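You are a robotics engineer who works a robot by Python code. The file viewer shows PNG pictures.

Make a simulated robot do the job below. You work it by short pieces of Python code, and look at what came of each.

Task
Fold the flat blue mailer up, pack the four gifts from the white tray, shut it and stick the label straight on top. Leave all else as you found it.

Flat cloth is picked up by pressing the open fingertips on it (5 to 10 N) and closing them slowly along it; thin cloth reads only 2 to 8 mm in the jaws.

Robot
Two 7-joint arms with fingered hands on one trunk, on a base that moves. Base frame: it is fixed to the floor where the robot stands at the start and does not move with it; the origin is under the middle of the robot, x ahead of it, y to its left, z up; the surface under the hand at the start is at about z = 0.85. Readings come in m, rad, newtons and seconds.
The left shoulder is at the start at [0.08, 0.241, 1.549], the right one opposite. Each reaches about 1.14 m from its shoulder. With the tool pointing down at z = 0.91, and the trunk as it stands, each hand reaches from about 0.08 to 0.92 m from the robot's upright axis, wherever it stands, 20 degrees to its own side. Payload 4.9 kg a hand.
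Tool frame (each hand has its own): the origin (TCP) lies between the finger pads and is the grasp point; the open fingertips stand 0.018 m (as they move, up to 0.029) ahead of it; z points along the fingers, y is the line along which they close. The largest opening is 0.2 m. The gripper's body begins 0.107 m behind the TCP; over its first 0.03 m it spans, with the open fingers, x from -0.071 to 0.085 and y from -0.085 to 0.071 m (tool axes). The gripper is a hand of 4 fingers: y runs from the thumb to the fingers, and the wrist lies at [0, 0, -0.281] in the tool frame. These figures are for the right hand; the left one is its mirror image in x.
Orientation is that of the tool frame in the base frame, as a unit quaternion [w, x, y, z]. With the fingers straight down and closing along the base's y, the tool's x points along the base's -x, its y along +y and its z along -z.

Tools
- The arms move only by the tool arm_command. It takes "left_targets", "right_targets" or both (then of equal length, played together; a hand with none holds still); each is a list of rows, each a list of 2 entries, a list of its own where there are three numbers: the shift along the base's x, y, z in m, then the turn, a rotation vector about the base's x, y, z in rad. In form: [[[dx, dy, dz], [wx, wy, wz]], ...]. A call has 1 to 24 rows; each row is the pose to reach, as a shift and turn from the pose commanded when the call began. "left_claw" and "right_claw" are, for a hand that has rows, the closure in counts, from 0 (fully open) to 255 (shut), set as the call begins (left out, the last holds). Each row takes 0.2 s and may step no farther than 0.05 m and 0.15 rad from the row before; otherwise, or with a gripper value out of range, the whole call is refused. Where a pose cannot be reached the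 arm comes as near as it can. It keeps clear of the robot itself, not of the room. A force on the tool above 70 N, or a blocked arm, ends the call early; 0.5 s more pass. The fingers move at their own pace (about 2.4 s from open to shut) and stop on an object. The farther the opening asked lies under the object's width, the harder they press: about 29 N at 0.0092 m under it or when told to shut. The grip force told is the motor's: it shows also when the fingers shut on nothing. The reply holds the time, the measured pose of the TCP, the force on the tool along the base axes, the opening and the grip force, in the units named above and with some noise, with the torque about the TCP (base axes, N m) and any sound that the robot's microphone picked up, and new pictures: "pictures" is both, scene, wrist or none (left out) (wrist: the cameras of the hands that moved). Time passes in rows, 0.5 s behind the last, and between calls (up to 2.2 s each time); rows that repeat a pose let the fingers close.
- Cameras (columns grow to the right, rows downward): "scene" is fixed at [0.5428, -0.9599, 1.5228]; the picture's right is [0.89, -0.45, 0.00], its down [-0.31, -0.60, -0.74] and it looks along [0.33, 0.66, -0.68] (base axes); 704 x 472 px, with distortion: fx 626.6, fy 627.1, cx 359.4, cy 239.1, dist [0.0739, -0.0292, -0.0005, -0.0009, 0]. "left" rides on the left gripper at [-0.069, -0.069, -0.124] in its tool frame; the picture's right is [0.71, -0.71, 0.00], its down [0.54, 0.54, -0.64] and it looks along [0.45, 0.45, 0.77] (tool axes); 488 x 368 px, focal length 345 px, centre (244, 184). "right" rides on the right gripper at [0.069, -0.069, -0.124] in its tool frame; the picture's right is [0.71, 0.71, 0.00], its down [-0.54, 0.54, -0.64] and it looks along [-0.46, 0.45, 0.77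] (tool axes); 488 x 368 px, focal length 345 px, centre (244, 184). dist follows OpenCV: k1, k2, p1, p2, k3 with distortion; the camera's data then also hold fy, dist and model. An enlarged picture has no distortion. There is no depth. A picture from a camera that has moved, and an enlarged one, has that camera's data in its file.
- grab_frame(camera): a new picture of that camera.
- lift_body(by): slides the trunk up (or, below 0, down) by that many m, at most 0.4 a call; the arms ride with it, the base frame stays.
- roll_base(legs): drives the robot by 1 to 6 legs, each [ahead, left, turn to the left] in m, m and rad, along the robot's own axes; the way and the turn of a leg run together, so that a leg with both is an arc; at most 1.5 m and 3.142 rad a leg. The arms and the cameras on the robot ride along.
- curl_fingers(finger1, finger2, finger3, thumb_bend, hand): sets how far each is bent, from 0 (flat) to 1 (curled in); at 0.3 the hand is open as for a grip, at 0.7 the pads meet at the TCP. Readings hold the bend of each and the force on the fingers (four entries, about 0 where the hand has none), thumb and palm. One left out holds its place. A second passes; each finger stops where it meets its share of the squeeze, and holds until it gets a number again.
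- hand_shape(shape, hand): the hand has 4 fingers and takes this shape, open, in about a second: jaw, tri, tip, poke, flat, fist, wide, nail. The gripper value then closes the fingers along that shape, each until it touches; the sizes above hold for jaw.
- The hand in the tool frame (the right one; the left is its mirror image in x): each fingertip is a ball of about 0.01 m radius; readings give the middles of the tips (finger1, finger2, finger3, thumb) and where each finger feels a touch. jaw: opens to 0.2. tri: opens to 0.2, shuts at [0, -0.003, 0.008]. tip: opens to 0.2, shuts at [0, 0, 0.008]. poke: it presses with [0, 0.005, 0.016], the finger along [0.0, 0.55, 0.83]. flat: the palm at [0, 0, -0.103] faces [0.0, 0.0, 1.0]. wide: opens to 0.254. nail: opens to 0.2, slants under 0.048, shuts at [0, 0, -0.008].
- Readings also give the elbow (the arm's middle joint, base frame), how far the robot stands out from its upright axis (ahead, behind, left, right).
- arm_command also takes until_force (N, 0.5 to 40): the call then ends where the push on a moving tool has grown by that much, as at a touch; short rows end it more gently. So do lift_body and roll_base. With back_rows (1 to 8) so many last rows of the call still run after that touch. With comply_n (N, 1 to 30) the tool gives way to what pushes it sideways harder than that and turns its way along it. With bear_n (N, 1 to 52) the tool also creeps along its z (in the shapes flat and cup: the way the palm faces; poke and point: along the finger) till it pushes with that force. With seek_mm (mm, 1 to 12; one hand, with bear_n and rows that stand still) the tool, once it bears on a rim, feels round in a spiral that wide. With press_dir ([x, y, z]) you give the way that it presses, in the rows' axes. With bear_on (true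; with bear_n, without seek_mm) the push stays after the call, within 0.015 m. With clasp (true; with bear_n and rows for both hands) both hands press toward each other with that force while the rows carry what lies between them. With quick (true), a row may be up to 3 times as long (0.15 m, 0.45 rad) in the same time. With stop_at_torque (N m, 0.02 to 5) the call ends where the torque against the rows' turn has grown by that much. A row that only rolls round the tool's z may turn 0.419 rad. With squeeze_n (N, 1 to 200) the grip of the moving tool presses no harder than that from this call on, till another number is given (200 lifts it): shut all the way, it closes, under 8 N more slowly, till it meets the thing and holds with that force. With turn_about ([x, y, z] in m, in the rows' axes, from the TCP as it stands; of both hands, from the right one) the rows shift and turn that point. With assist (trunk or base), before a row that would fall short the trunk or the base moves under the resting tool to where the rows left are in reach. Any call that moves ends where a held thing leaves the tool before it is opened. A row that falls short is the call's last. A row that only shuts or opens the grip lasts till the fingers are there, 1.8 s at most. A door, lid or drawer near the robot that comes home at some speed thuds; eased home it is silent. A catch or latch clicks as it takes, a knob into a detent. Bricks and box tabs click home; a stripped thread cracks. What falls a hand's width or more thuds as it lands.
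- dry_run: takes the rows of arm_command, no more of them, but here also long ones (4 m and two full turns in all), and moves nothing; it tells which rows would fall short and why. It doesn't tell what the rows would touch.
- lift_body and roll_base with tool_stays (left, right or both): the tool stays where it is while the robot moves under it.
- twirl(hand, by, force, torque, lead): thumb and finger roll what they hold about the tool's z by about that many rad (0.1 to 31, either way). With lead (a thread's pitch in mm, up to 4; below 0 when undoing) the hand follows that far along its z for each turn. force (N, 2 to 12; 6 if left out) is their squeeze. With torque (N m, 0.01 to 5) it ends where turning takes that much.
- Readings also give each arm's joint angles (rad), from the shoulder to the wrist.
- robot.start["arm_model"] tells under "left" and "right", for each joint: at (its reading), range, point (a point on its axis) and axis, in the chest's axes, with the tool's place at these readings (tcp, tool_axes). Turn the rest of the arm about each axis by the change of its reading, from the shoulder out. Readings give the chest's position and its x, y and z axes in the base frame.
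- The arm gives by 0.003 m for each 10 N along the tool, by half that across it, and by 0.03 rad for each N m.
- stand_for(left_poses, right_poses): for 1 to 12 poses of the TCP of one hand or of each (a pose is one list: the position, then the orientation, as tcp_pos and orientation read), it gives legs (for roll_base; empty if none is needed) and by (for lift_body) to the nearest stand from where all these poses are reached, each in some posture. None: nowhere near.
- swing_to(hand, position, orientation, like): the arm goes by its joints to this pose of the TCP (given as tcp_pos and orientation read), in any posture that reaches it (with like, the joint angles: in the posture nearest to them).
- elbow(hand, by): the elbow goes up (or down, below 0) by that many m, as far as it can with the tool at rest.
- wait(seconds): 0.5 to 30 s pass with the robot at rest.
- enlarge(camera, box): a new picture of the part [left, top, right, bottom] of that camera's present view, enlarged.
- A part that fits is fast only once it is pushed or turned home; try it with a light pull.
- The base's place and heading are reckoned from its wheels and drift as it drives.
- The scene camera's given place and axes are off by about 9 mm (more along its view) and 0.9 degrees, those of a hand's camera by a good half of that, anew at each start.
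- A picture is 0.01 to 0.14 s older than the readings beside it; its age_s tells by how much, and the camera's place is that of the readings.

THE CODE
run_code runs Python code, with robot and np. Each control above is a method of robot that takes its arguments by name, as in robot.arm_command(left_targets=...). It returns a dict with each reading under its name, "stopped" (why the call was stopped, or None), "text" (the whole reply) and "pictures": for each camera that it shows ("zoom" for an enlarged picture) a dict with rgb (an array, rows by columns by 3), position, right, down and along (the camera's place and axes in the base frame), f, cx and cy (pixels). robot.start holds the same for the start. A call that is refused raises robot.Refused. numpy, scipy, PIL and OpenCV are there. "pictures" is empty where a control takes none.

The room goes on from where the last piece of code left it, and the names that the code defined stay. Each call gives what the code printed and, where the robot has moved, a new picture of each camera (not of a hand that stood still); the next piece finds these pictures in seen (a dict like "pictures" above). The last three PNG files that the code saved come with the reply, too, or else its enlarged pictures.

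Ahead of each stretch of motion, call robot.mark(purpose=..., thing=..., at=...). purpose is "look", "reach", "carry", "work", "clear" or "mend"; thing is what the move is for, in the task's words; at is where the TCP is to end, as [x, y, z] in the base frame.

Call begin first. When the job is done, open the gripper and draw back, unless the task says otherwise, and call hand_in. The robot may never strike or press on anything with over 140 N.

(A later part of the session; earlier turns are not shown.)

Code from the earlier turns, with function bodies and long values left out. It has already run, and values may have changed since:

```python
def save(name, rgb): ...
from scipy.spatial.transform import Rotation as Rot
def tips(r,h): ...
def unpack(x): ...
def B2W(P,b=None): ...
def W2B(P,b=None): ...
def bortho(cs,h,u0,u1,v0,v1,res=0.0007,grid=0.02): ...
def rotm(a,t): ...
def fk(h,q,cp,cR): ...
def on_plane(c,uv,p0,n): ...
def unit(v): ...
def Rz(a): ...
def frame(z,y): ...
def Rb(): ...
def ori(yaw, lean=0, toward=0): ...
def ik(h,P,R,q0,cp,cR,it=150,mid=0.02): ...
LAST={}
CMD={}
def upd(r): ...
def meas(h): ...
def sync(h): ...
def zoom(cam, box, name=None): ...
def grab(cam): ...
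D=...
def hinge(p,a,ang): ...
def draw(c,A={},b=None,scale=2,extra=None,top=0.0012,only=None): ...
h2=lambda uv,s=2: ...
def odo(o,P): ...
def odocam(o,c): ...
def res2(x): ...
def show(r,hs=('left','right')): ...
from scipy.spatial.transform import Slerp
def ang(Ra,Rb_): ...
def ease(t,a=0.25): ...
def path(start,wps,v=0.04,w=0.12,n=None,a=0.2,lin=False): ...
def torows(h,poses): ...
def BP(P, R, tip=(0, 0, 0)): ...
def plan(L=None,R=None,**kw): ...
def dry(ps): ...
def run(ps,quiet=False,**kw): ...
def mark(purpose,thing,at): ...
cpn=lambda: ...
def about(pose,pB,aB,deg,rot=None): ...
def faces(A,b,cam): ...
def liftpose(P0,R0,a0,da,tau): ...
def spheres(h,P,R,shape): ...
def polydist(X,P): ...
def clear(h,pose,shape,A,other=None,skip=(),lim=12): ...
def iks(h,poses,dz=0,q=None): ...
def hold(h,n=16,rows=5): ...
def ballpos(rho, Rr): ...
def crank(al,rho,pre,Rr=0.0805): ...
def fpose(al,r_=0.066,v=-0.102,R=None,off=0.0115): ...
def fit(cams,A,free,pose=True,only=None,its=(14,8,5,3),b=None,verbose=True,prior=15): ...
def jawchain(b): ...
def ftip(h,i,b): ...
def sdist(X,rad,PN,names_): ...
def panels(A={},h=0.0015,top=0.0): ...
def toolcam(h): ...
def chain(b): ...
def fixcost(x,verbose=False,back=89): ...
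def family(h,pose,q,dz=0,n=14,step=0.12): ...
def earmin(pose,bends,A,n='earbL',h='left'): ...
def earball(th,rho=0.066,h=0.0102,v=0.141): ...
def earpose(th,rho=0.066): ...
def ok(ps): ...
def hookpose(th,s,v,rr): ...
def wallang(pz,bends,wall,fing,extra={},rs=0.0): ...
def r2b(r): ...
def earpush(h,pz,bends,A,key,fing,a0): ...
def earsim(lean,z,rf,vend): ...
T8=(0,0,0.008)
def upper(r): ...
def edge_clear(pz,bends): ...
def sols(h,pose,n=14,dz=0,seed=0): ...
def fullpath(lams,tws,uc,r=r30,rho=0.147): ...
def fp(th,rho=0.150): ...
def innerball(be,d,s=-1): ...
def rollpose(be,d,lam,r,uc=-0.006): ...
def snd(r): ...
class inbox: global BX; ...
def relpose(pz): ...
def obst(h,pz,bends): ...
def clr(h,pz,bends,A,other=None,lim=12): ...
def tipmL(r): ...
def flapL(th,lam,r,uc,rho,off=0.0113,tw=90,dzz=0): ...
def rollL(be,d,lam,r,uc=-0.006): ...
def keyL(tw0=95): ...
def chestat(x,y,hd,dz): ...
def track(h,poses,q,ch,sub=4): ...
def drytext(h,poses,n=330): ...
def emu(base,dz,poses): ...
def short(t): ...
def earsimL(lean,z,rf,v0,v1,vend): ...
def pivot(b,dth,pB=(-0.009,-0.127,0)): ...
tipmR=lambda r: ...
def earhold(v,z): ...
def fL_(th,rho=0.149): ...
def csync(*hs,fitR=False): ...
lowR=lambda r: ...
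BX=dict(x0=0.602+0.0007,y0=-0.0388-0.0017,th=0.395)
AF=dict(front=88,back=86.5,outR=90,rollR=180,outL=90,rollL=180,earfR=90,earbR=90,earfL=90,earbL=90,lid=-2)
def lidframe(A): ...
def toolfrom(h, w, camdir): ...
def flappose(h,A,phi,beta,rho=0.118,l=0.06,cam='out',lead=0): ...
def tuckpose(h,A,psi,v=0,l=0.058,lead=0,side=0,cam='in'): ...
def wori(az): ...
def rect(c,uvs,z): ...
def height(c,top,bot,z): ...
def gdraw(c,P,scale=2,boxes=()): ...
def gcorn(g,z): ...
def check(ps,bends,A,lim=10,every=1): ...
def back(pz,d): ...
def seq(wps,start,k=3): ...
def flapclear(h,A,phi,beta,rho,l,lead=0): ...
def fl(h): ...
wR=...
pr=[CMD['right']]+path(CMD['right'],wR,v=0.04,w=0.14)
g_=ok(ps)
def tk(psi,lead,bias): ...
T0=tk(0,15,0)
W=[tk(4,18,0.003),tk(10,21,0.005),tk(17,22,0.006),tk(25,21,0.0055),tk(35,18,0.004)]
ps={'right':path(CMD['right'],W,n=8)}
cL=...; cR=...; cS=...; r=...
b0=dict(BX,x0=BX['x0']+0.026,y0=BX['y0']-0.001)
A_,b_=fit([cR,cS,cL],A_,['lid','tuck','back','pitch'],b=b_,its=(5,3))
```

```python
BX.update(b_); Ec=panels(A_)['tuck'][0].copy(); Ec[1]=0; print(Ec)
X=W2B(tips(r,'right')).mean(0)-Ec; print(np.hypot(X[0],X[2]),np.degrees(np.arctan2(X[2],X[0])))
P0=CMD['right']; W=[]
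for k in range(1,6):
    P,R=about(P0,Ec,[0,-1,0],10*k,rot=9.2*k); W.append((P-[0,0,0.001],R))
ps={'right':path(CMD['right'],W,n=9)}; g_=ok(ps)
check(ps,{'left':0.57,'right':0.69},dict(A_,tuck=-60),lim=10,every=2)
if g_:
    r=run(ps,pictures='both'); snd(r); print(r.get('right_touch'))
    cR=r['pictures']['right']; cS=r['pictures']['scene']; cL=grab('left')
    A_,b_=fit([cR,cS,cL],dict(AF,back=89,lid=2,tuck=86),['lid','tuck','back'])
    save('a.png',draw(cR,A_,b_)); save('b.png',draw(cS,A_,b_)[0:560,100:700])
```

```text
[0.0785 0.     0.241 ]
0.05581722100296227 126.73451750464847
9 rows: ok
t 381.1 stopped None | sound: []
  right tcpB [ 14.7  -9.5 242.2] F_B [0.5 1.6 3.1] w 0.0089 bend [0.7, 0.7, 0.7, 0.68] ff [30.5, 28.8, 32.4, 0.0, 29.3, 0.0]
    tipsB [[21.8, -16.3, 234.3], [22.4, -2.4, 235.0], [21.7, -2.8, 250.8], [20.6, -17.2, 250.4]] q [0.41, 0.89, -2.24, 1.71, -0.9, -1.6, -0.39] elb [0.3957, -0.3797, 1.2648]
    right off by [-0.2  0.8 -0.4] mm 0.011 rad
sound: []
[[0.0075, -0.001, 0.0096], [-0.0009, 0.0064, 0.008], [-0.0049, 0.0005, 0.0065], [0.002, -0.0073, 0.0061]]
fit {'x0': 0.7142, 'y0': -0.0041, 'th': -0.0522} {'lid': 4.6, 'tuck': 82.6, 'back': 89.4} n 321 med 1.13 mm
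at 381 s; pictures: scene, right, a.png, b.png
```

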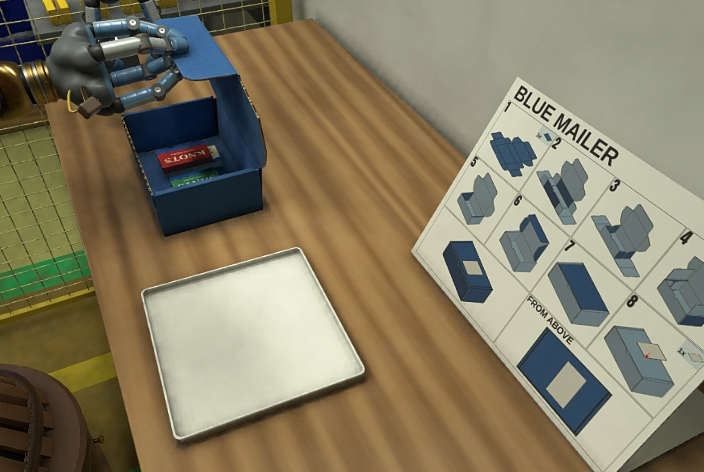

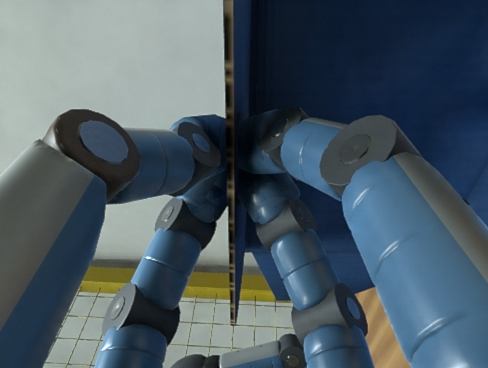

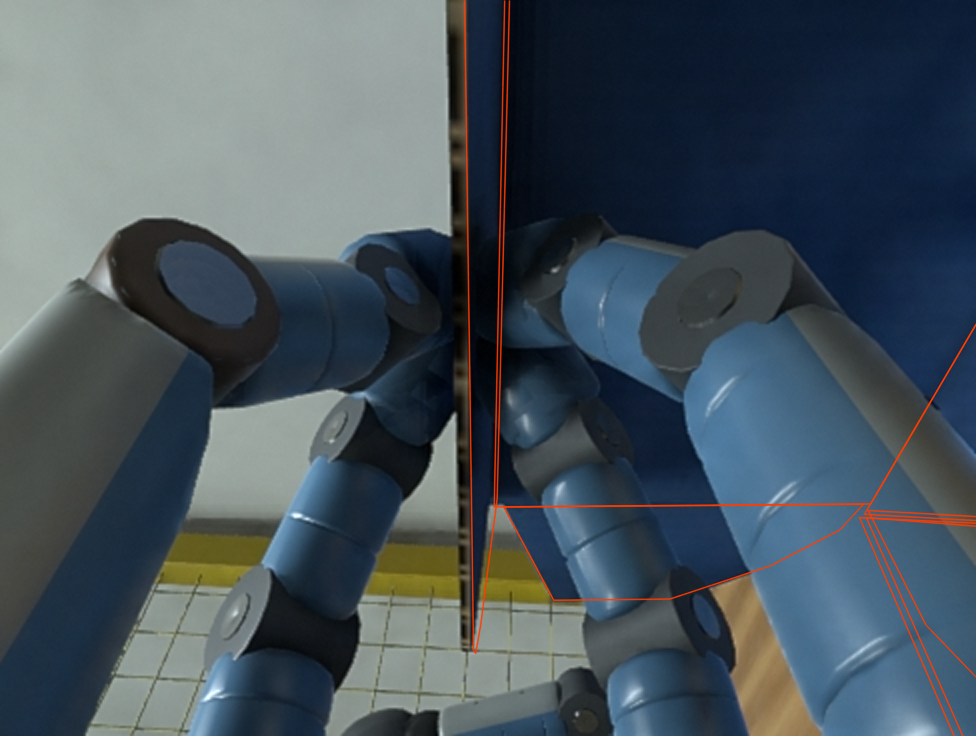

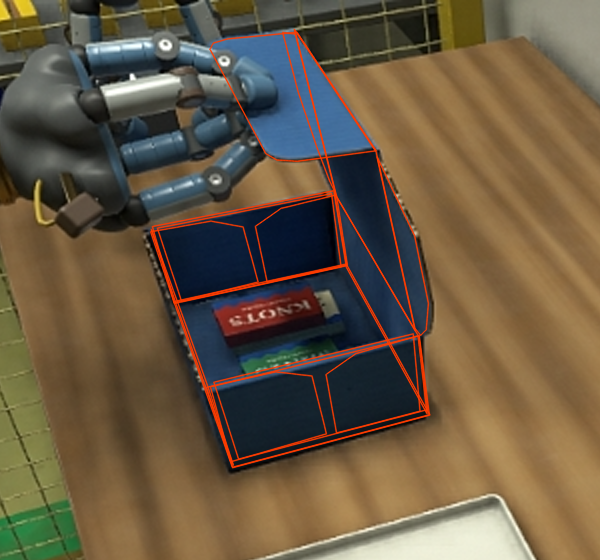

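```python
BX.update(x0=0.712,y0=-0.009,th=-0.055); AT=dict(AF,back=88,lid=-2,tuck=42)
rr=robot.dry_run(left_targets=[[[0,0,0.01],[0,0,0]]]); print(rr['text'])
def track(h,poses,q=None,mid=0.0,dz=0,base=None):
    c_,R_=cpn(); q=np.array(LAST[h+'_joint angles'] if q is None else q); out=[]
    if base is not None: poses=emu(base,0,poses)
    for P,R in poses:
        q,n,m,pts=ik(h,P,R,q,c_+[0,0,dz],R_,it=60,mid=mid); out.append((q.copy(),n,m,pts[3].copy()))
    return out
def fl(h,cam,b0=50): return [flappose(h,AT,p,b0,0.124,0.056,cam=cam) for p in(0,15,30,45,60,75,90)]+[flappose(h,dict(AT,lid=l_),92,b_,0.124,0.056,cam=cam) for l_,b_ in((10,b0),(22,50),(34,48),(45,44))]
for cam in('up','in'):
  for b0 in(50,62):
    F=fl('left',cam,b0); W=path(CMD['left'],[back(F[0],0.04),F[0]],n=8)+F
    print(cam,b0,drytext('left',W,300))
    for o in track('left',W,mid=0.002)[3::3]: print('    ',o[0].round(2),'%.3f %.2f'%(o[1],o[2]),o[3].round(2))
```

```text
every row is in reach
left fingertips at the last pose, as now bent (base frame): [[0.654, 0.188, 1.004], [0.712, 0.18, 1.004], [0.72, 0.237, 1.004], [0.662, 0.245, 1.004]]
up 50 left hand would fall short: row 19 (row 19: joint 3 at its end (1 is at the shoulder); short by 0.026 m and 0.14 rad; another posture of the arm reaches the last pose; with assist the robot looks for a place from which the rows are in reach)
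     [ 0.83  0.71 -0.88  1.39  1.07 -1.94  0.37] 0.000 0.07 [0.47 0.41 1.25]
     [ 0.9   0.61 -0.77  1.32  1.31 -1.74  1.  ] 0.000 0.27 [0.43 0.42 1.22]
     [ 1.05  0.43 -0.87  1.57  1.16 -1.59  1.22] 0.000 0.42 [0.36 0.39 1.17]
     [ 1.16 -0.14 -0.89  2.09  0.41 -1.37  1.73] 0.000 0.48 [0.2  0.21 1.12]
     [ 0.99 -0.55 -0.83  2.13 -0.24 -0.73  2.18] 0.000 0.44 [0.07 0.09 1.17]
     [ 0.54 -0.55 -0.44  1.75  0.07  0.28  2.09] 0.000 0.60 [0.01 0.17 1.17]
up 62 left hand would fall short: row 19 (row 19: joint 3 at its end (1 is at the shoulder); short by 0.025 m and 0.14 rad; another posture of the arm reaches the last pose; with assist the robot looks for a place from which the rows are in reach)
     [ 0.82  0.71 -0.85  1.28  1.16 -1.92  0.29] 0.000 0.08 [0.47 0.42 1.25]
     [ 0.9   0.6  -0.72  1.17  1.47 -1.73  0.86] 0.000 0.28 [0.43 0.41 1.22]
     [ 1.05  0.37 -0.8   1.49  1.32 -1.54  1.08] 0.000 0.46 [0.35 0.38 1.16]
     [ 1.17 -0.27 -0.76  2.07  0.6  -1.2   1.47] 0.000 0.50 [0.17 0.16 1.13]
     [ 1.01 -0.64 -0.74  2.05  0.09 -0.38  1.82] 0.000 0.51 [0.05 0.06 1.19]
     [ 0.42 -0.52 -0.4   1.75  0.37  0.3   1.84] 0.000 0.63 [0.02 0.2  1.16]
in 50 left hand would fall short: row 19 (row 19: joint 3 at its end (1 is at the shoulder); short by 0.026 m and 0.122 rad; another posture of the arm reaches the last pose; with assist the robot looks for a place from which the rows are in reach)
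     [ 0.99  0.65 -1.    1.57  1.07 -1.79 -0.43] 0.000 0.22 [0.42 0.44 1.23]
     [ 0.97  0.65 -0.94  1.32  1.4  -1.64 -0.56] 0.000 0.37 [0.43 0.44 1.23]
     [ 1.15  0.49 -1.05  1.57  1.24 -1.51 -0.32] 0.000 0.50 [0.36 0.42 1.18]
     [ 1.37 -0.19 -1.05  2.09  0.39 -1.39  0.1 ] 0.000 0.48 [0.21 0.19 1.13]
     [ 1.04 -0.58 -0.85  2.13 -0.21 -0.72  0.54] 0.000 0.44 [0.07 0.07 1.18]
     [ 0.54 -0.55 -0.44  1.75  0.09  0.28  0.5 ] 0.000 0.61 [0.01 0.17 1.17]
in 62 left hand would fall short: row 19 (row 19: joint 3 at its end (1 is at the shoulder); short by 0.026 m and 0.122 rad; another posture of the arm reaches the last pose; with assist the robot looks for a place from which the rows are in reach)
     [ 1.01  0.62 -0.97  1.52  1.13 -1.76 -0.49] 0.000 0.25 [0.41 0.44 1.22]
     [ 0.96  0.63 -0.87  1.17  1.55 -1.65 -0.7 ] 0.000 0.36 [0.43 0.43 1.22]
     [ 1.15  0.42 -0.97  1.48  1.39 -1.48 -0.48] 0.000 0.53 [0.34 0.4  1.17]
     [ 1.33 -0.32 -0.86  2.07  0.58 -1.24 -0.17] 0.000 0.50 [0.18 0.14 1.14]
     [ 1.06 -0.67 -0.75  2.05  0.18 -0.38  0.12] 0.000 0.48 [0.05 0.05 1.2 ]
     [ 0.37 -0.51 -0.38  1.75  0.48  0.31  0.17] 0.000 0.64 [0.02 0.21 1.16]
at 381 s; pictures: scene
```

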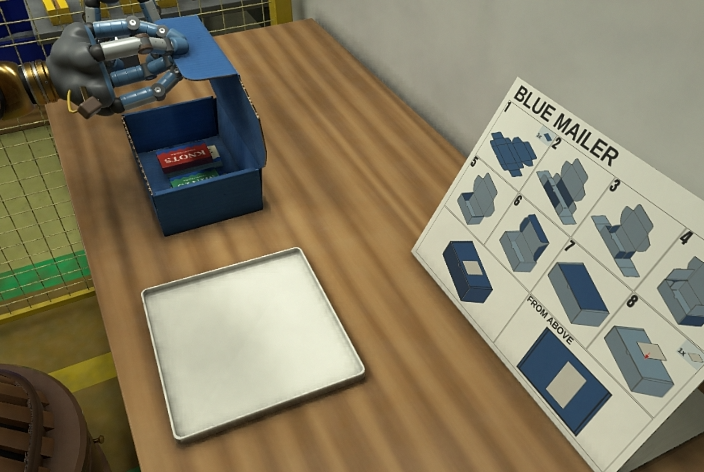

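```python
o0=np.array(LAST['robot x, y, heading']); print(o0)
c_,R_=cpn(); _,_,pts,_=fk('left',np.array(LAST['left_joint angles']),c_,R_); SL=pts[1].copy(); lu=np.linalg.norm(pts[3]-pts[1]); lf=np.linalg.norm(pts[5]-pts[3]); print(SL,lu,lf)
def elbmax(pz,base,dz):
    S=Rz(base[2]-o0[2])@(SL-[o0[0],o0[1],0])+[base[0],base[1],dz]; Wp=pz[0]-0.281*pz[1][:,2]; d=np.linalg.norm(Wp-S); a=(Wp-S)/d
    t=(lu**2-lf**2+d*d)/(2*d); rr=np.sqrt(max(lu**2-t*t,0)); return (S+t*a)[1]+rr*np.sqrt(1-a[1]**2)
FL=fl('left','up',55); FR=fl('right','up',55); Rb0=back(CMD['right'],0.07)
for base in(o0,[0.02,0.0,-0.12],[0.0,-0.03,-0.1],[0.05,-0.04,-0.1]):
    for dz in(0,-0.12,-0.25):
        WL=[back(FL[0],0.04)]*2+FL; WR=[Rb0,back(FR[0],0.04)]+FR
        t=robot.dry_run(left_targets=torows('left',emu(base,dz,WL)),right_targets=torows('right',emu(base,dz,WR)))['text'].split('\n')
        print(np.round(base,2),dz,'elbow max y %.2f'%max(elbmax(p,base,dz) for p in WL),[x[:120] for x in t if 'fingertips' not in x])
```

```text
[ 0.0722  0.0348 -0.198 ]
[0.1977 0.2577 1.5697] 0.4491381799415629 0.4148276500041104
[ 0.07  0.03 -0.2 ] 0 elbow max y 0.62 ['left hand would fall short: row 13 (row 13: joint 3 at its end (1 is at the shoulder); short by 0.026 m and 0.14 rad; an', 'right hand would fall short: row 8, 9, 10, 11, 12, 13 (row 8: joint 5 at its end (1 is at the shoulder); short by 0.006 ']
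[ 0.07  0.03 -0.2 ] -0.12 elbow max y 0.65 ['right hand would fall short: row 9, 10, 11, 12, 13 (row 9: joint 5 at its end (1 is at the shoulder); short by 0.013 m a']
[ 0.07  0.03 -0.2 ] -0.25 elbow max y 0.66 ['every row is in reach']
[ 0.02  0.   -0.12] 0 elbow max y 0.58 ['right hand would fall short: row 8, 9, 10, 11, 12, 13 (row 8: joint 5 at its end (1 is at the shoulder); short by 0.006 ']
[ 0.02  0.   -0.12] -0.12 elbow max y 0.61 ['right hand would fall short: row 11, 12, 13 (row 11: joint 3, 5 at its end (1 is at the shoulder); short by 0.031 m and ']
[ 0.02  0.   -0.12] -0.25 elbow max y 0.62 ['every row is in reach']
[ 0.   -0.03 -0.1 ] 0 elbow max y 0.56 ['right hand would fall short: row 8, 9, 10, 11, 12, 13 (row 8: joint 5 at its end (1 is at the shoulder); short by 0.009 ']
[ 0.   -0.03 -0.1 ] -0.12 elbow max y 0.58 ['right hand would fall short: row 11, 12, 13 (row 11: joint 3, 5 at its end (1 is at the shoulder); short by 0.016 m and ']
[ 0.   -0.03 -0.1 ] -0.25 elbow max y 0.60 ['every row is in reach']
[ 0.05 -0.04 -0.1 ] 0 elbow max y 0.57 ['left hand would fall short: row 13 (row 13: joint 3 at its end (1 is at the shoulder); short by 0.011 m and 0.052 rad; a', 'right hand would fall short: row 8, 9, 10, 11, 12, 13 (row 8: joint 5 at its end (1 is at the shoulder); short by 0.011 ']
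[ 0.05 -0.04 -0.1 ] -0.12 elbow max y 0.59 ['right hand would fall short: row 8, 9, 10, 11, 12, 13 (row 8: joint 5 at its end (1 is at the shoulder); short by 0.004 ']
[ 0.05 -0.04 -0.1 ] -0.25 elbow max y 0.61 ['every row is in reach']
at 381 s; pictures: scene
```

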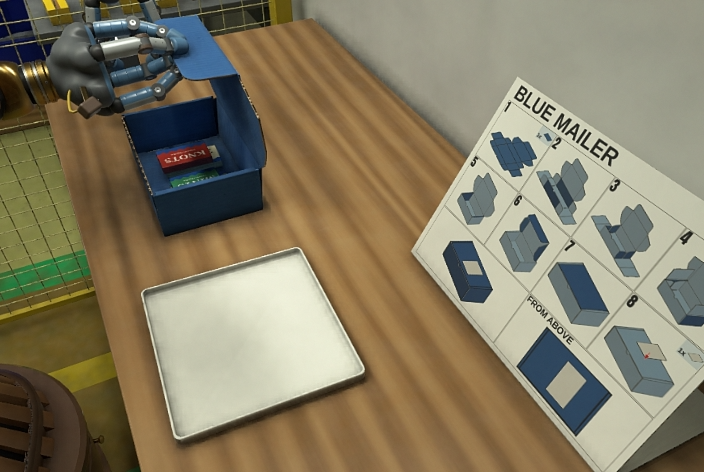

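```python
for base,dz in((o0,0),([0.02,0.0,-0.12],0),([0.02,-0.02,-0.1],-0.05),([0.01,-0.03,-0.1],-0.1)):
    for cam in('out','up','in'):
        FR=fl('right',cam,55); WR=[Rb0]+path(Rb0,[back(FR[0],0.06)],n=5,a=0)+FR
        print(np.round(base,2),dz,cam,drytext('right',emu(base,dz,WR),150))
    print('   L',drytext('left',emu(base,dz,[back(FL[0],0.04)]+FL),150),'%.2f'%max(elbmax(p,base,dz) for p in FL))
```

```text
[ 0.07  0.03 -0.2 ] 0 out every row is in reach
[ 0.07  0.03 -0.2 ] 0 up right hand would fall short: row 12, 13, 14, 15, 16, 17 (row 12: joint 5 at its end (1 is at the shoulder); short by 0.006 m and 0.087 rad; another po
[ 0.07  0.03 -0.2 ] 0 in right hand would fall short: row 15, 16, 17 (row 15: joint 3, 7 at its end (1 is at the shoulder); short by 0.023 m and 0.122 rad; another posture of 
   L left hand would fall short: row 12 (row 12: joint 3 at its end (1 is at the shoulder); short by 0.026 m and 0.14 rad; another posture of the arm reach 0.62
[ 0.02  0.   -0.12] 0 out every row is in reach
[ 0.02  0.   -0.12] 0 up right hand would fall short: row 12, 13, 14, 15, 16, 17 (row 12: joint 5 at its end (1 is at the shoulder); short by 0.005 m and 0.087 rad; another po
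[ 0.02  0.   -0.12] 0 in right hand would fall short: row 16, 17 (row 16: joint 3, 7 at its end (1 is at the shoulder); short by 0.015 m and 0.087 rad; another posture of the 
   L every row is in reach 0.58
[ 0.02 -0.02 -0.1 ] -0.05 out every row is in reach
[ 0.02 -0.02 -0.1 ] -0.05 up right hand would fall short: row 12, 13, 14, 15, 16, 17 (row 12: joint 5 at its end (1 is at the shoulder); short by 0.007 m and 0.105 rad; another po
[ 0.02 -0.02 -0.1 ] -0.05 in right hand would fall short: row 17 (row 17: joint 3, 7 at its end (1 is at the shoulder); short by 0.021 m and 0.122 rad; another posture of the arm 
   L every row is in reach 0.58
[ 0.01 -0.03 -0.1 ] -0.1 out every row is in reach
[ 0.01 -0.03 -0.1 ] -0.1 up right hand would fall short: row 13, 14, 15, 16, 17 (row 13: joint 5 at its end (1 is at the shoulder); short by 0.019 m and 0.297 rad; another postur
[ 0.01 -0.03 -0.1 ] -0.1 in every row is in reach
   L every row is in reach 0.58
at 381 s; pictures: scene
```

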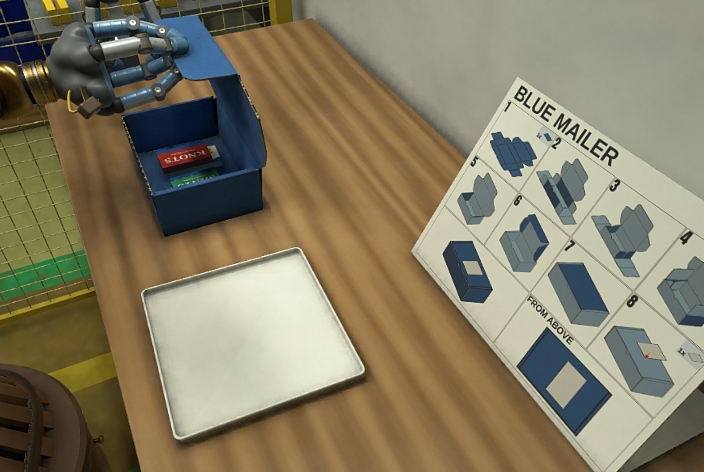

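```python
P_,R_=CMD['right']
mark('clear','mailer (tuck flap)',P_+[-0.055,0.012,0.02])
r=run({'right':path(CMD['right'],[(P_+[0.002,0,0.02],R_)],n=4)},right_claw=178,quiet=True)
r=upd(robot.roll_base(legs=[[-0.046,-0.043,0.078]])); print(r['stopped'],r['robot x, y, heading']); sync('left'); sync('right'); csync('left','right'); show(r)
cS=grab('scene'); cR=grab('right'); cL=grab('left')
A_,b_=fit([cR,cL],AT,['lid','tuck']); A2,b2=fit([cS],AT,['lid','tuck'])
save('a.png',draw(cR,A_,b_)); save('b.png',draw(cS,A_,b_)[0:560,100:700]); save('c.png',draw(cL,A_,b_))
```

```text
None [0.0229, 0.0026, -0.12]
t 384.3 stopped None | sound: []
  left tcpB [-107.   226.1  152.8] F_B [-0.4 -0.   0.8] w 0.0635 bend [0.58, 0.58, 0.57, 0.57] ff [0.0, 0.0, 0.1, 0.0, 0.0, 0.1]
    tipsB [[-136.6, 197.6, 144.7], [-78.0, 197.3, 145.0], [-77.6, 255.3, 144.3], [-136.0, 255.3, 144.2]] q [1.19, 0.34, -1.3, 1.92, 0.36, -1.98, -0.48] elb [0.245, 0.3529, 1.1542]
  right tcpB [-38.9  -3.7 263.9] F_B [-0.1  0.1  0.4] w 0.0775 bend [0.55, 0.55, 0.54, 0.54] ff [0.1, 0.0, 0.1, 0.0, 0.0, 0.0]
    tipsB [[-25.7, -37.5, 231.5], [-31.5, 30.6, 230.2], [-34.7, 31.2, 298.4], [-30.0, -36.8, 299.4]] q [0.41, 0.92, -2.23, 1.75, -0.88, -1.61, -0.42] elb [0.3768, -0.3933, 1.2778]
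fit {'x0': 0.7099, 'y0': -0.0132, 'th': -0.043} {'lid': -4.5, 'tuck': 39.4} n 74 med 0.67 mm
fit {'x0': 0.7147, 'y0': -0.0013, 'th': -0.0444} {'lid': -3.1, 'tuck': 49.6} n 242 med 1.06 mm
at 384 s; pictures: scene, right, left, a.png, b.png, c.png
```

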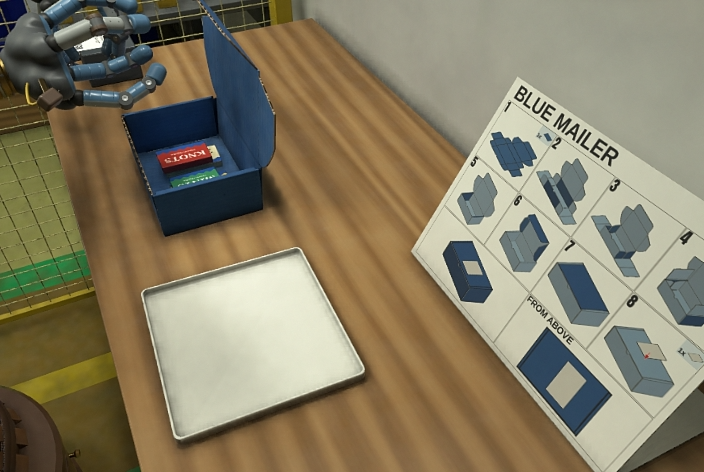

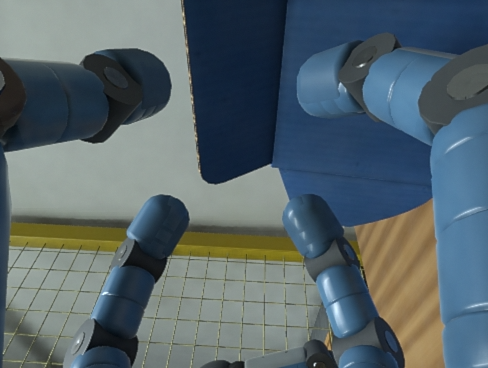

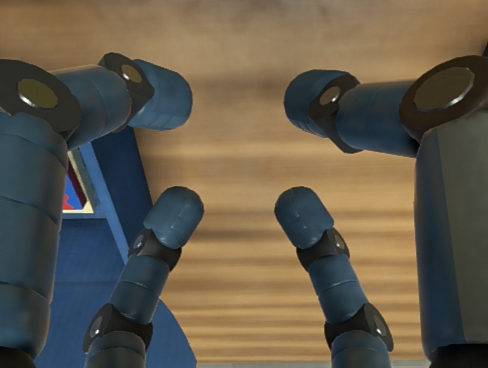

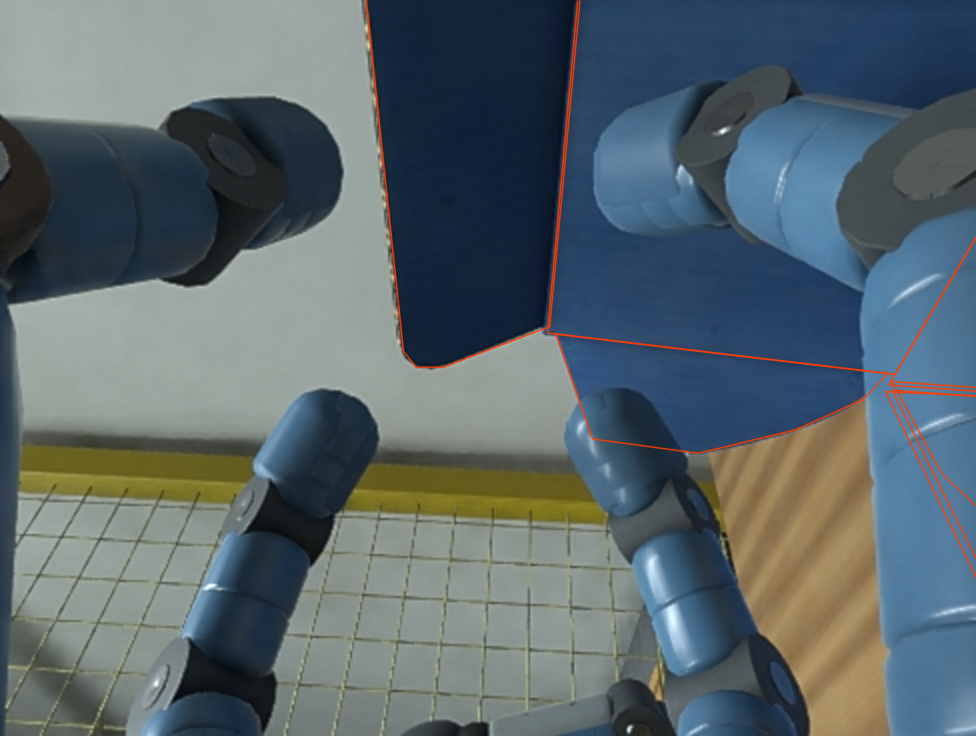

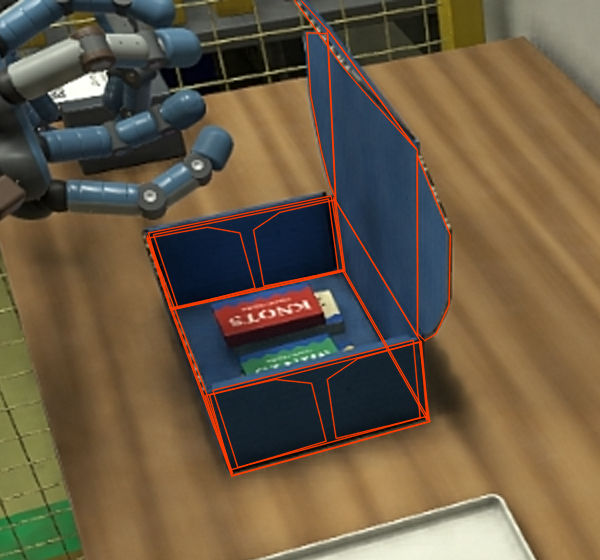

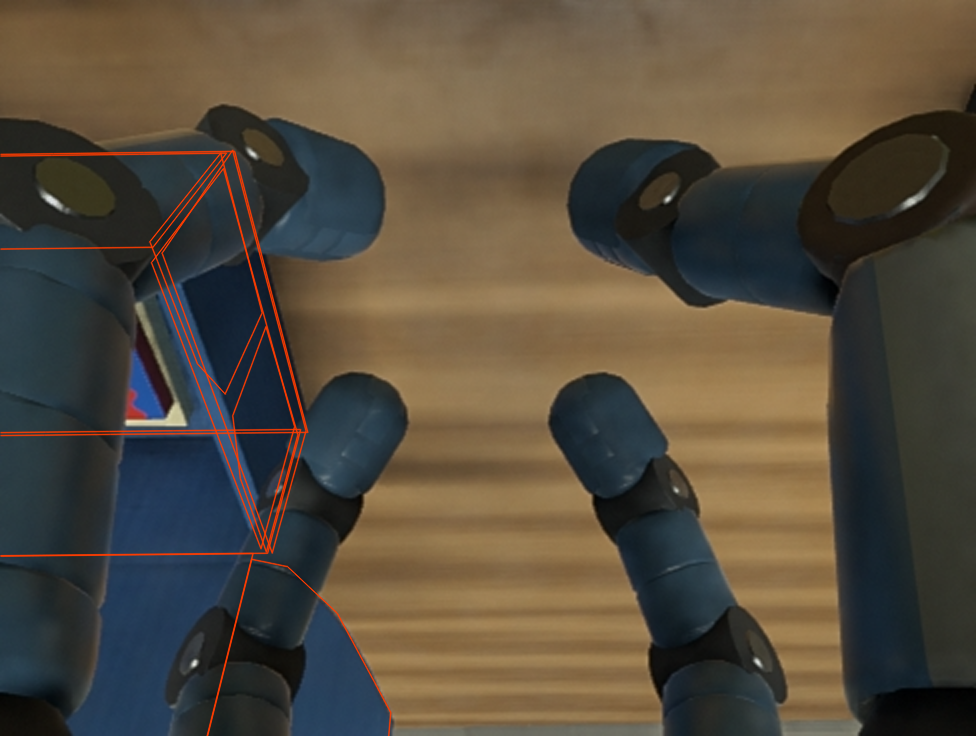

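```python
BX.update(x0=0.710,y0=-0.012,th=-0.044); AT=dict(AF,back=88,lid=-4.5,tuck=40)
for lid in(45,48,51):
    print('alpha',92-lid,[(rho,l,)+max([(float(flapclear('left',dict(AT,lid=lid),92,b_,rho,l)[0]),b_) for b_ in range(30,56,2)]) for rho,l in((0.12,0.058),(0.125,0.052),(0.13,0.048),(0.124,0.056))])
RHO,LL,BE=0.124,0.053,42; CAMS={'left':'up','right':'out'}
def fp(h,phi,lid=None,lead=0,beta=None): return flappose(h,dict(AT,lid=AT['lid'] if lid is None else lid),phi,BE if beta is None else beta,RHO,LL,cam=CAMS[h],lead=lead)
def mid(Ra,Rb_,t): return Slerp([0,1],Rot.from_matrix([Ra,Rb_]))(t).as_matrix()
Lp=back(fp('left',0),0.05); Rp_=back(fp('right',0),0.05)
wL=[(B2W([-0.01,0.255,0.215]),mid(CMD['left'][1],Lp[1],0.45)),(B2W([0.08,0.24,0.25]),mid(CMD['left'][1],Lp[1],0.9)),Lp]
wR=[(B2W([-0.035,-0.13,0.275]),mid(CMD['right'][1],Rp_[1],0.35)),(B2W([0.04,-0.24,0.27]),mid(CMD['right'][1],Rp_[1],0.75)),Rp_]
ps=plan(L=wL,R=wR,v=0.04,w=0.14); g_=ok(ps); check(ps,{'left':0.56,'right':0.56},AT,lim=15)
def allf(h): return [fp(h,p) for p in(0,20,40,60,80,92)]+[fp(h,92,l_) for l_ in(10,22,34,47)]
t=robot.dry_run(left_targets=torows('left',ps['left'][1::2]+allf('left')),right_targets=torows('right',ps['right'][1::2]+allf('right')))['text'].split('\n'); print([x[:300] for x in t if 'fingertips' not in x])
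o0=np.array(LAST['robot x, y, heading']); c_,R_=cpn(); SL=fk('left',np.array(LAST['left_joint angles']),c_,R_)[2][1].copy()
print('elbow max',[round(elbmax(p,o0,0),2) for p in ps['left'][1::2]+allf('left')])
```

```text
alpha 47 [(0.12, 0.058, 11.6, 36), (0.125, 0.052, 11.9, 42), (0.13, 0.048, 11.9, 48), (0.124, 0.056, 12.1, 40)]
alpha 44 [(0.12, 0.058, 6.3, 32), (0.125, 0.052, 6.9, 38), (0.13, 0.048, 7.7, 44), (0.124, 0.056, 7.6, 36)]
alpha 41 [(0.12, 0.058, -1.1, 30), (0.125, 0.052, 2.1, 34), (0.13, 0.048, 3.6, 40), (0.124, 0.056, 1.6, 32)]
16 rows: ok
  14 ['r:cam-card 27']
  15 ['r:cam-card 25']
['every row is in reach']
elbow max [np.float64(0.55), np.float64(0.55), np.float64(0.54), np.float64(0.53), np.float64(0.52), np.float64(0.51), np.float64(0.49), np.float64(0.48), np.float64(0.46), np.float64(0.53), np.float64(0.56), np.float64(0.55), np.float64(0.52), np.float64(0.48), np.float64(0.5), np.float64(0.5), np.float64(0.48), np.float64(0.45)]
at 384 s; pictures: scene
```

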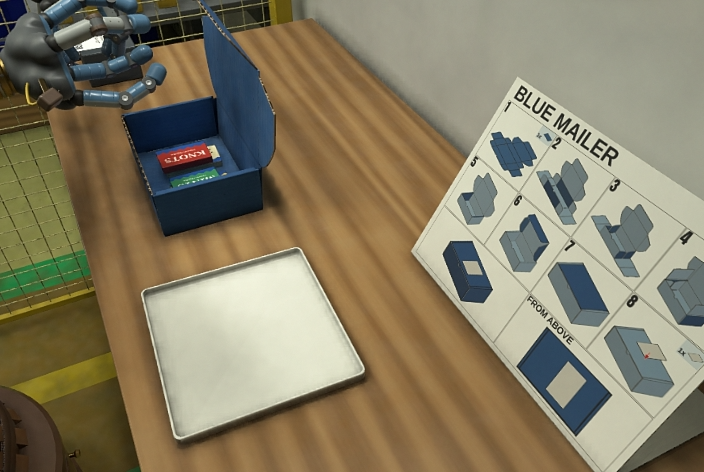

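```python
mark('reach','mailer (dust flaps)',fp('right',0)[0])
r=run(ps,left_claw=188,right_claw=188,pictures='both'); snd(r)
cS=r['pictures']['scene']; cR=r['pictures']['right']; cL=r['pictures']['left']
A_,b_=fit([cR,cL],AT,['lid','tuck','dustL','dustR'],prior=5)
save('a.png',draw(cR,A_,b_)); save('b.png',draw(cL,A_,b_))
```

```text
t 388.9 stopped None | sound: []
  left tcpB [104.8 212.  246.8] F_B [-0.   0.6  0.6] w 0.0668 bend [0.57, 0.57, 0.57, 0.56] ff [0.1, 0.0, 0.1, 0.0, 0.0, 0.0]
    tipsB [[136.0, 184.3, 257.3], [132.6, 229.3, 217.0], [71.6, 229.6, 223.2], [76.8, 184.8, 265.5]] q [0.74, 0.84, -0.86, 1.09, 1.36, -1.69, 1.0] elb [0.438, 0.4074, 1.2938]
  right tcpB [ 104.3 -212.9  246.5] F_B [-0.   0.4  0.1] w 0.0648 bend [0.57, 0.57, 0.57, 0.57] ff [0.0, 0.0, 0.0, 0.1, 0.0, 0.0]
    tipsB [[131.2, -229.8, 217.1], [71.2, -229.9, 223.9], [75.6, -185.0, 264.4], [135.7, -184.7, 256.5]] q [0.58, 1.28, -1.73, 0.95, -0.94, 1.21, -0.66] elb [0.4222, -0.49, 1.4354]
    left off by [ 0.5  0.2 -1.2] mm 0.005 rad
    right off by [ 0.  -1.1 -1.5] mm 0.005 rad
sound: []
fit {'x0': 0.7005, 'y0': -0.0081, 'th': -0.0346} {'lid': -8.2, 'tuck': 42.2, 'dustL': -1.5, 'dustR': 0.0} n 91 med 0.89 mm
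at 389 s; pictures: scene, right, left, a.png, b.png
```

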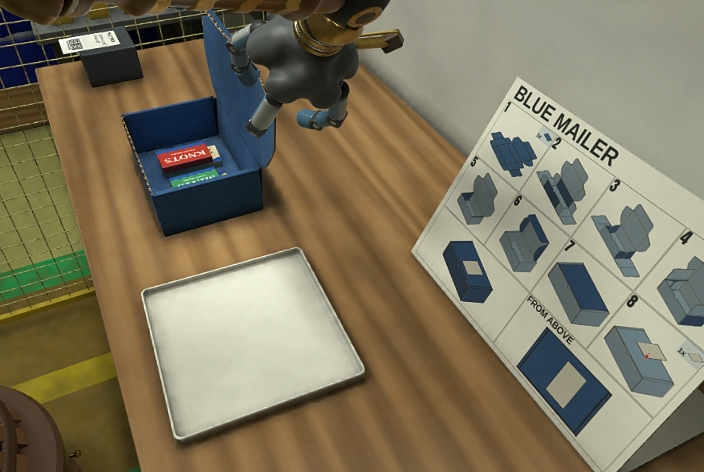

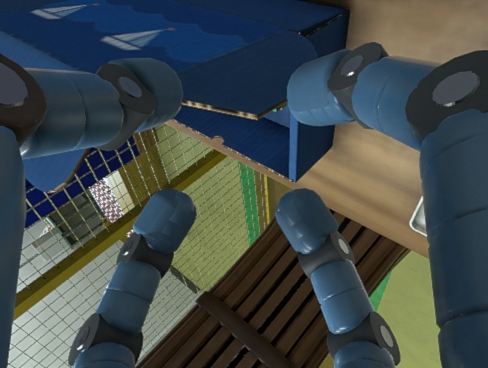

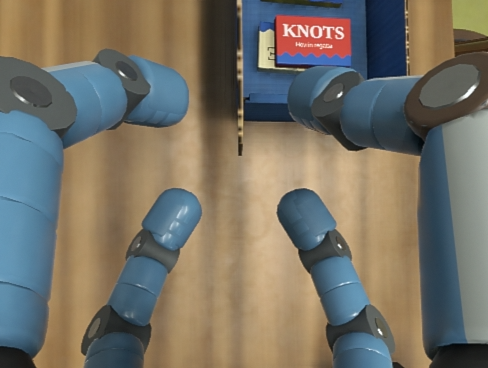

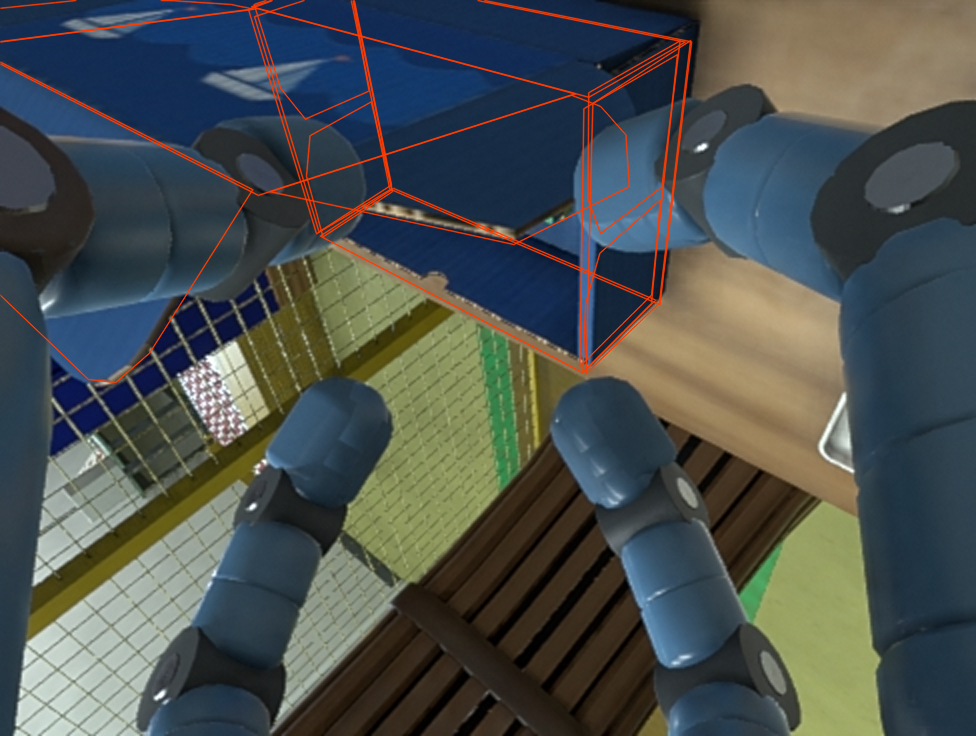

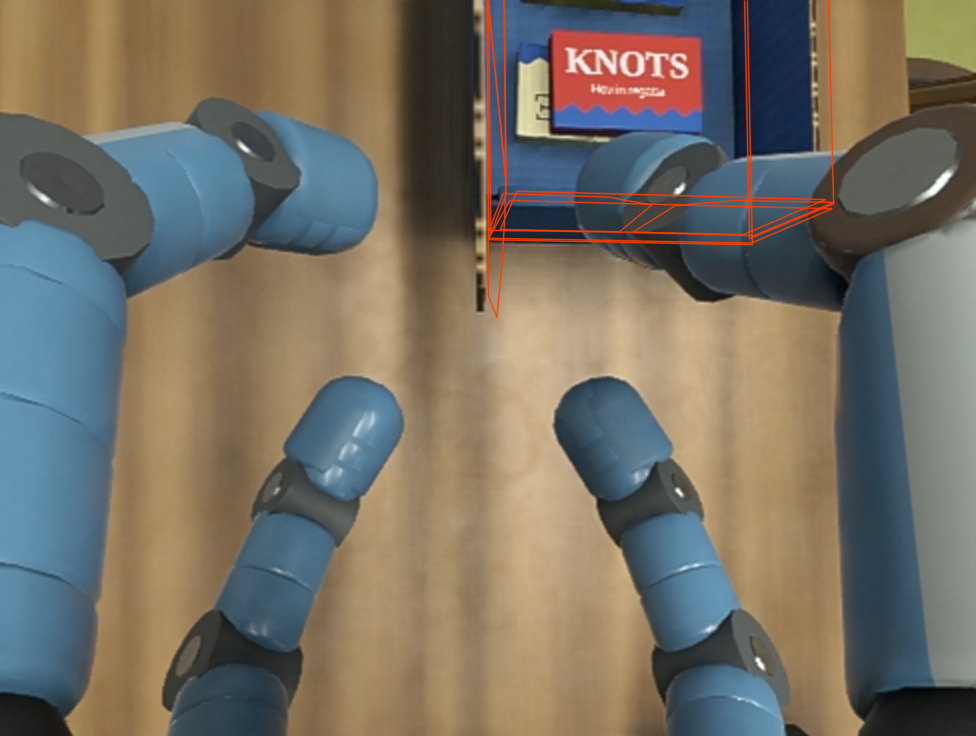

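```python
save('a.png',draw(cR,AT,BX)); save('b.png',draw(cL,AT,BX))
zR=zoom('right',[150,0,390,200]); save('c.png',draw(zR,AT,BX))
```

```text
at 389 s; pictures: a.png, b.png, c.png
```

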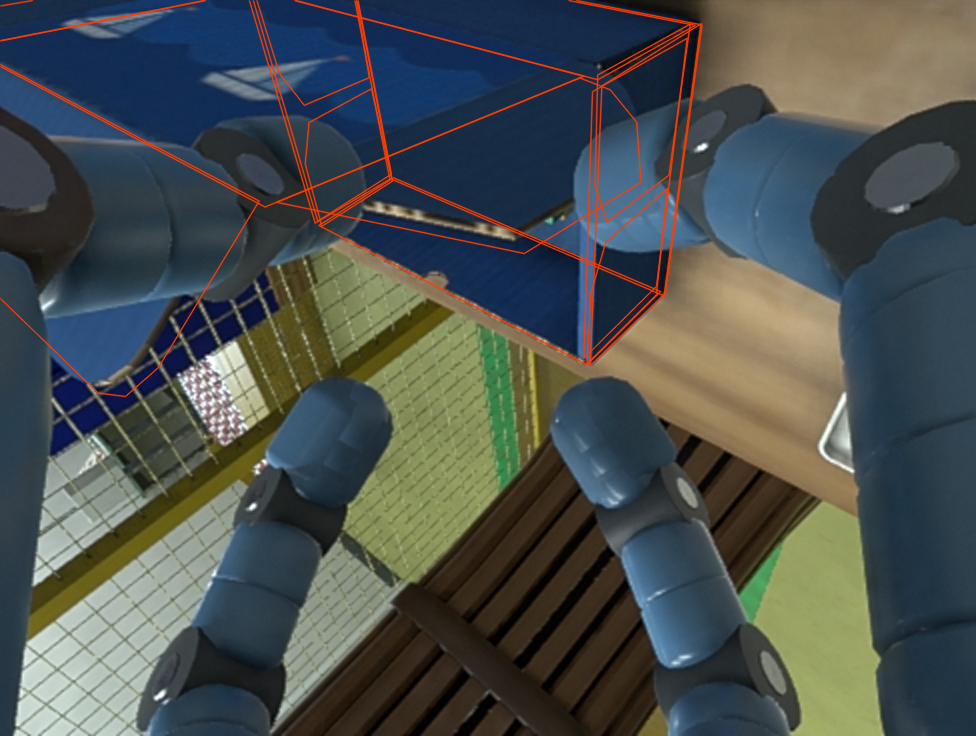

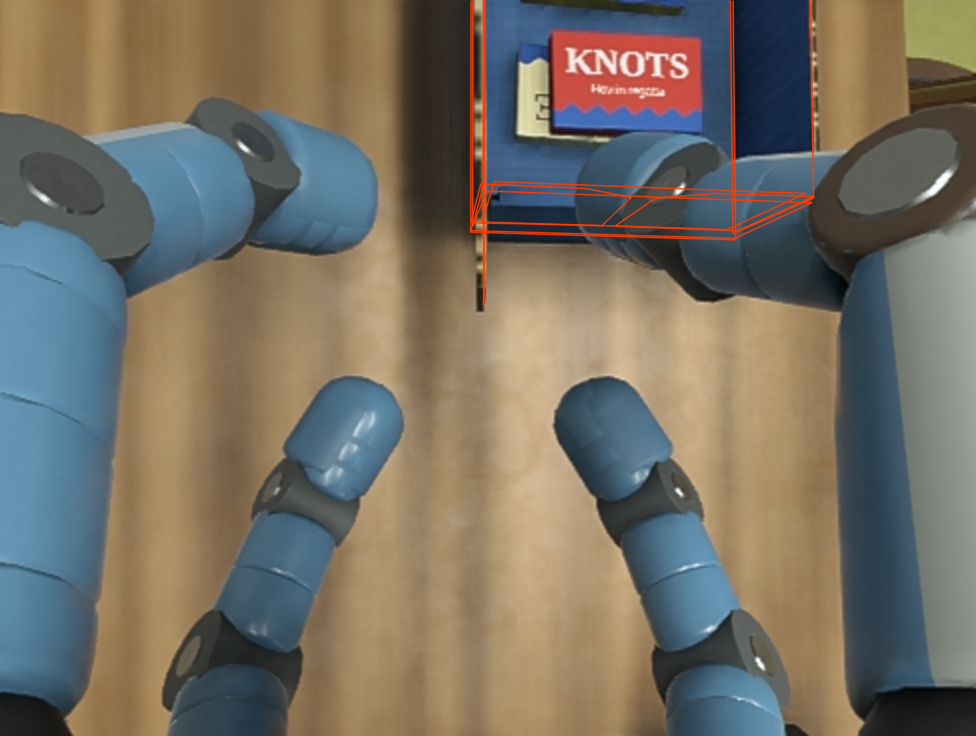

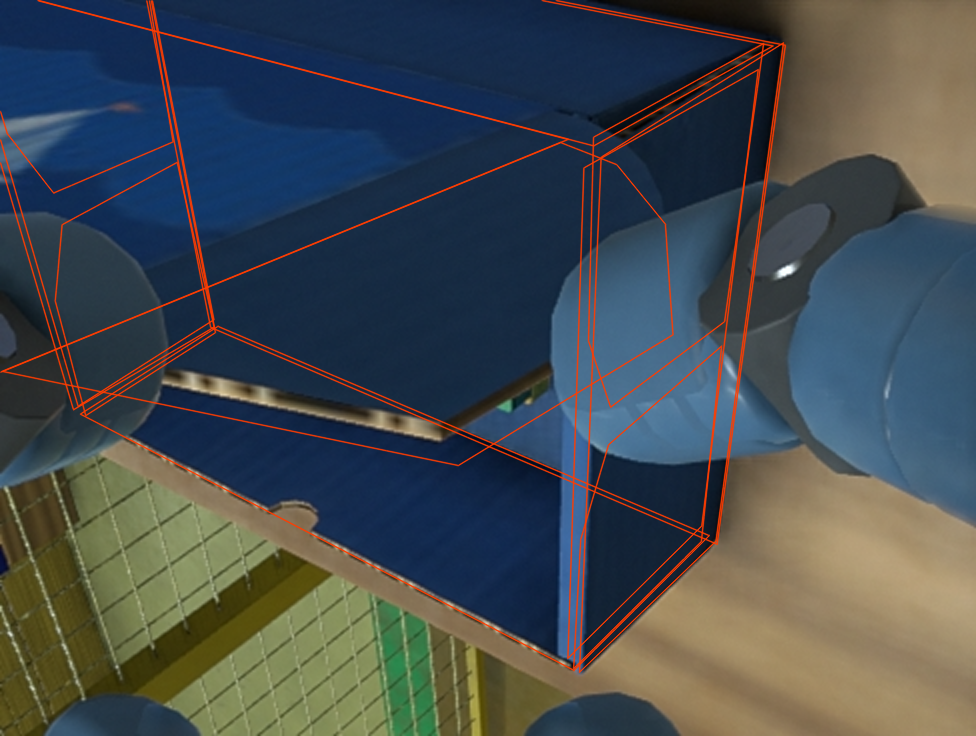

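```python
BX.update(x0=0.710,y0=-0.0095,th=-0.044); AT.update(back=86.5,lid=-3)
F0={h:fp(h,0) for h in('left','right')}
ps={h:path(CMD[h],[F0[h]],n=4) for h in F0}
r=run(ps,left_claw=222,right_claw=222,quiet=True)
r=run({h:[F0[h]]*2 for h in F0},left_claw=255,right_claw=255,squeeze_n=28,pictures='both'); print(r.get('left_touch'),r.get('right_touch'))
good=all(min(np.array(r[h+'_finger forces'])[[0,1,2,4]])>5 for h in F0)
save('a.png',draw(r['pictures']['right'],AT)); save('b.png',draw(r['pictures']['left'],AT)); print(good)
```

```text
t 391.1 stopped stopped in row 1 (left hand): the held thing left the tool; the commanded pose is now the measured one | sound: []
  left tcpB [102.2 179.6 211.4] F_B [-0.1 -0.9  0. ] w 0.0283 bend [0.72, 0.72, 0.72, 0.65] ff [18.1, 19.8, 17.4, 0.0, 13.5, 0.0]
    tipsB [[110.1, 172.9, 215.1], [108.4, 183.4, 205.7], [92.4, 182.3, 206.9], [93.9, 171.0, 217.5]] q [0.72, 0.81, -0.9, 1.07, 1.35, -1.62, 0.99] elb [0.4335, 0.3946, 1.2797]
  right tcpB [ 102.7 -177.3  210.6] F_B [0.6 0.4 0.2] w 0.0203 bend [0.63, 0.63, 0.64, 0.69] ff [0.0, 0.0, 0.0, 0.1, 0.5, 0.0]
    tipsB [[119.3, -185.8, 190.4], [81.0, -186.0, 194.4], [85.4, -158.6, 218.9], [112.0, -165.0, 209.8]] q [0.52, 1.23, -1.74, 0.92, -0.96, 1.16, -0.67] elb [0.4362, -0.4721, 1.4131]
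    left off by [0.1 1.2 0.4] mm 0.006 rad
    right off by [ 0.6  1.1 -0.4] mm 0.005 rad
[[-0.006, -0.0015, 0.0033], [0.0013, 0.0052, 0.0034], [0.0063, 0.0013, 0.0021], [-0.0024, -0.0084, 0.0015]] [None, None, None, [-0.0056, -0.0065, 0.009]]
False
at 392 s; pictures: scene, right, left, a.png, b.png
```

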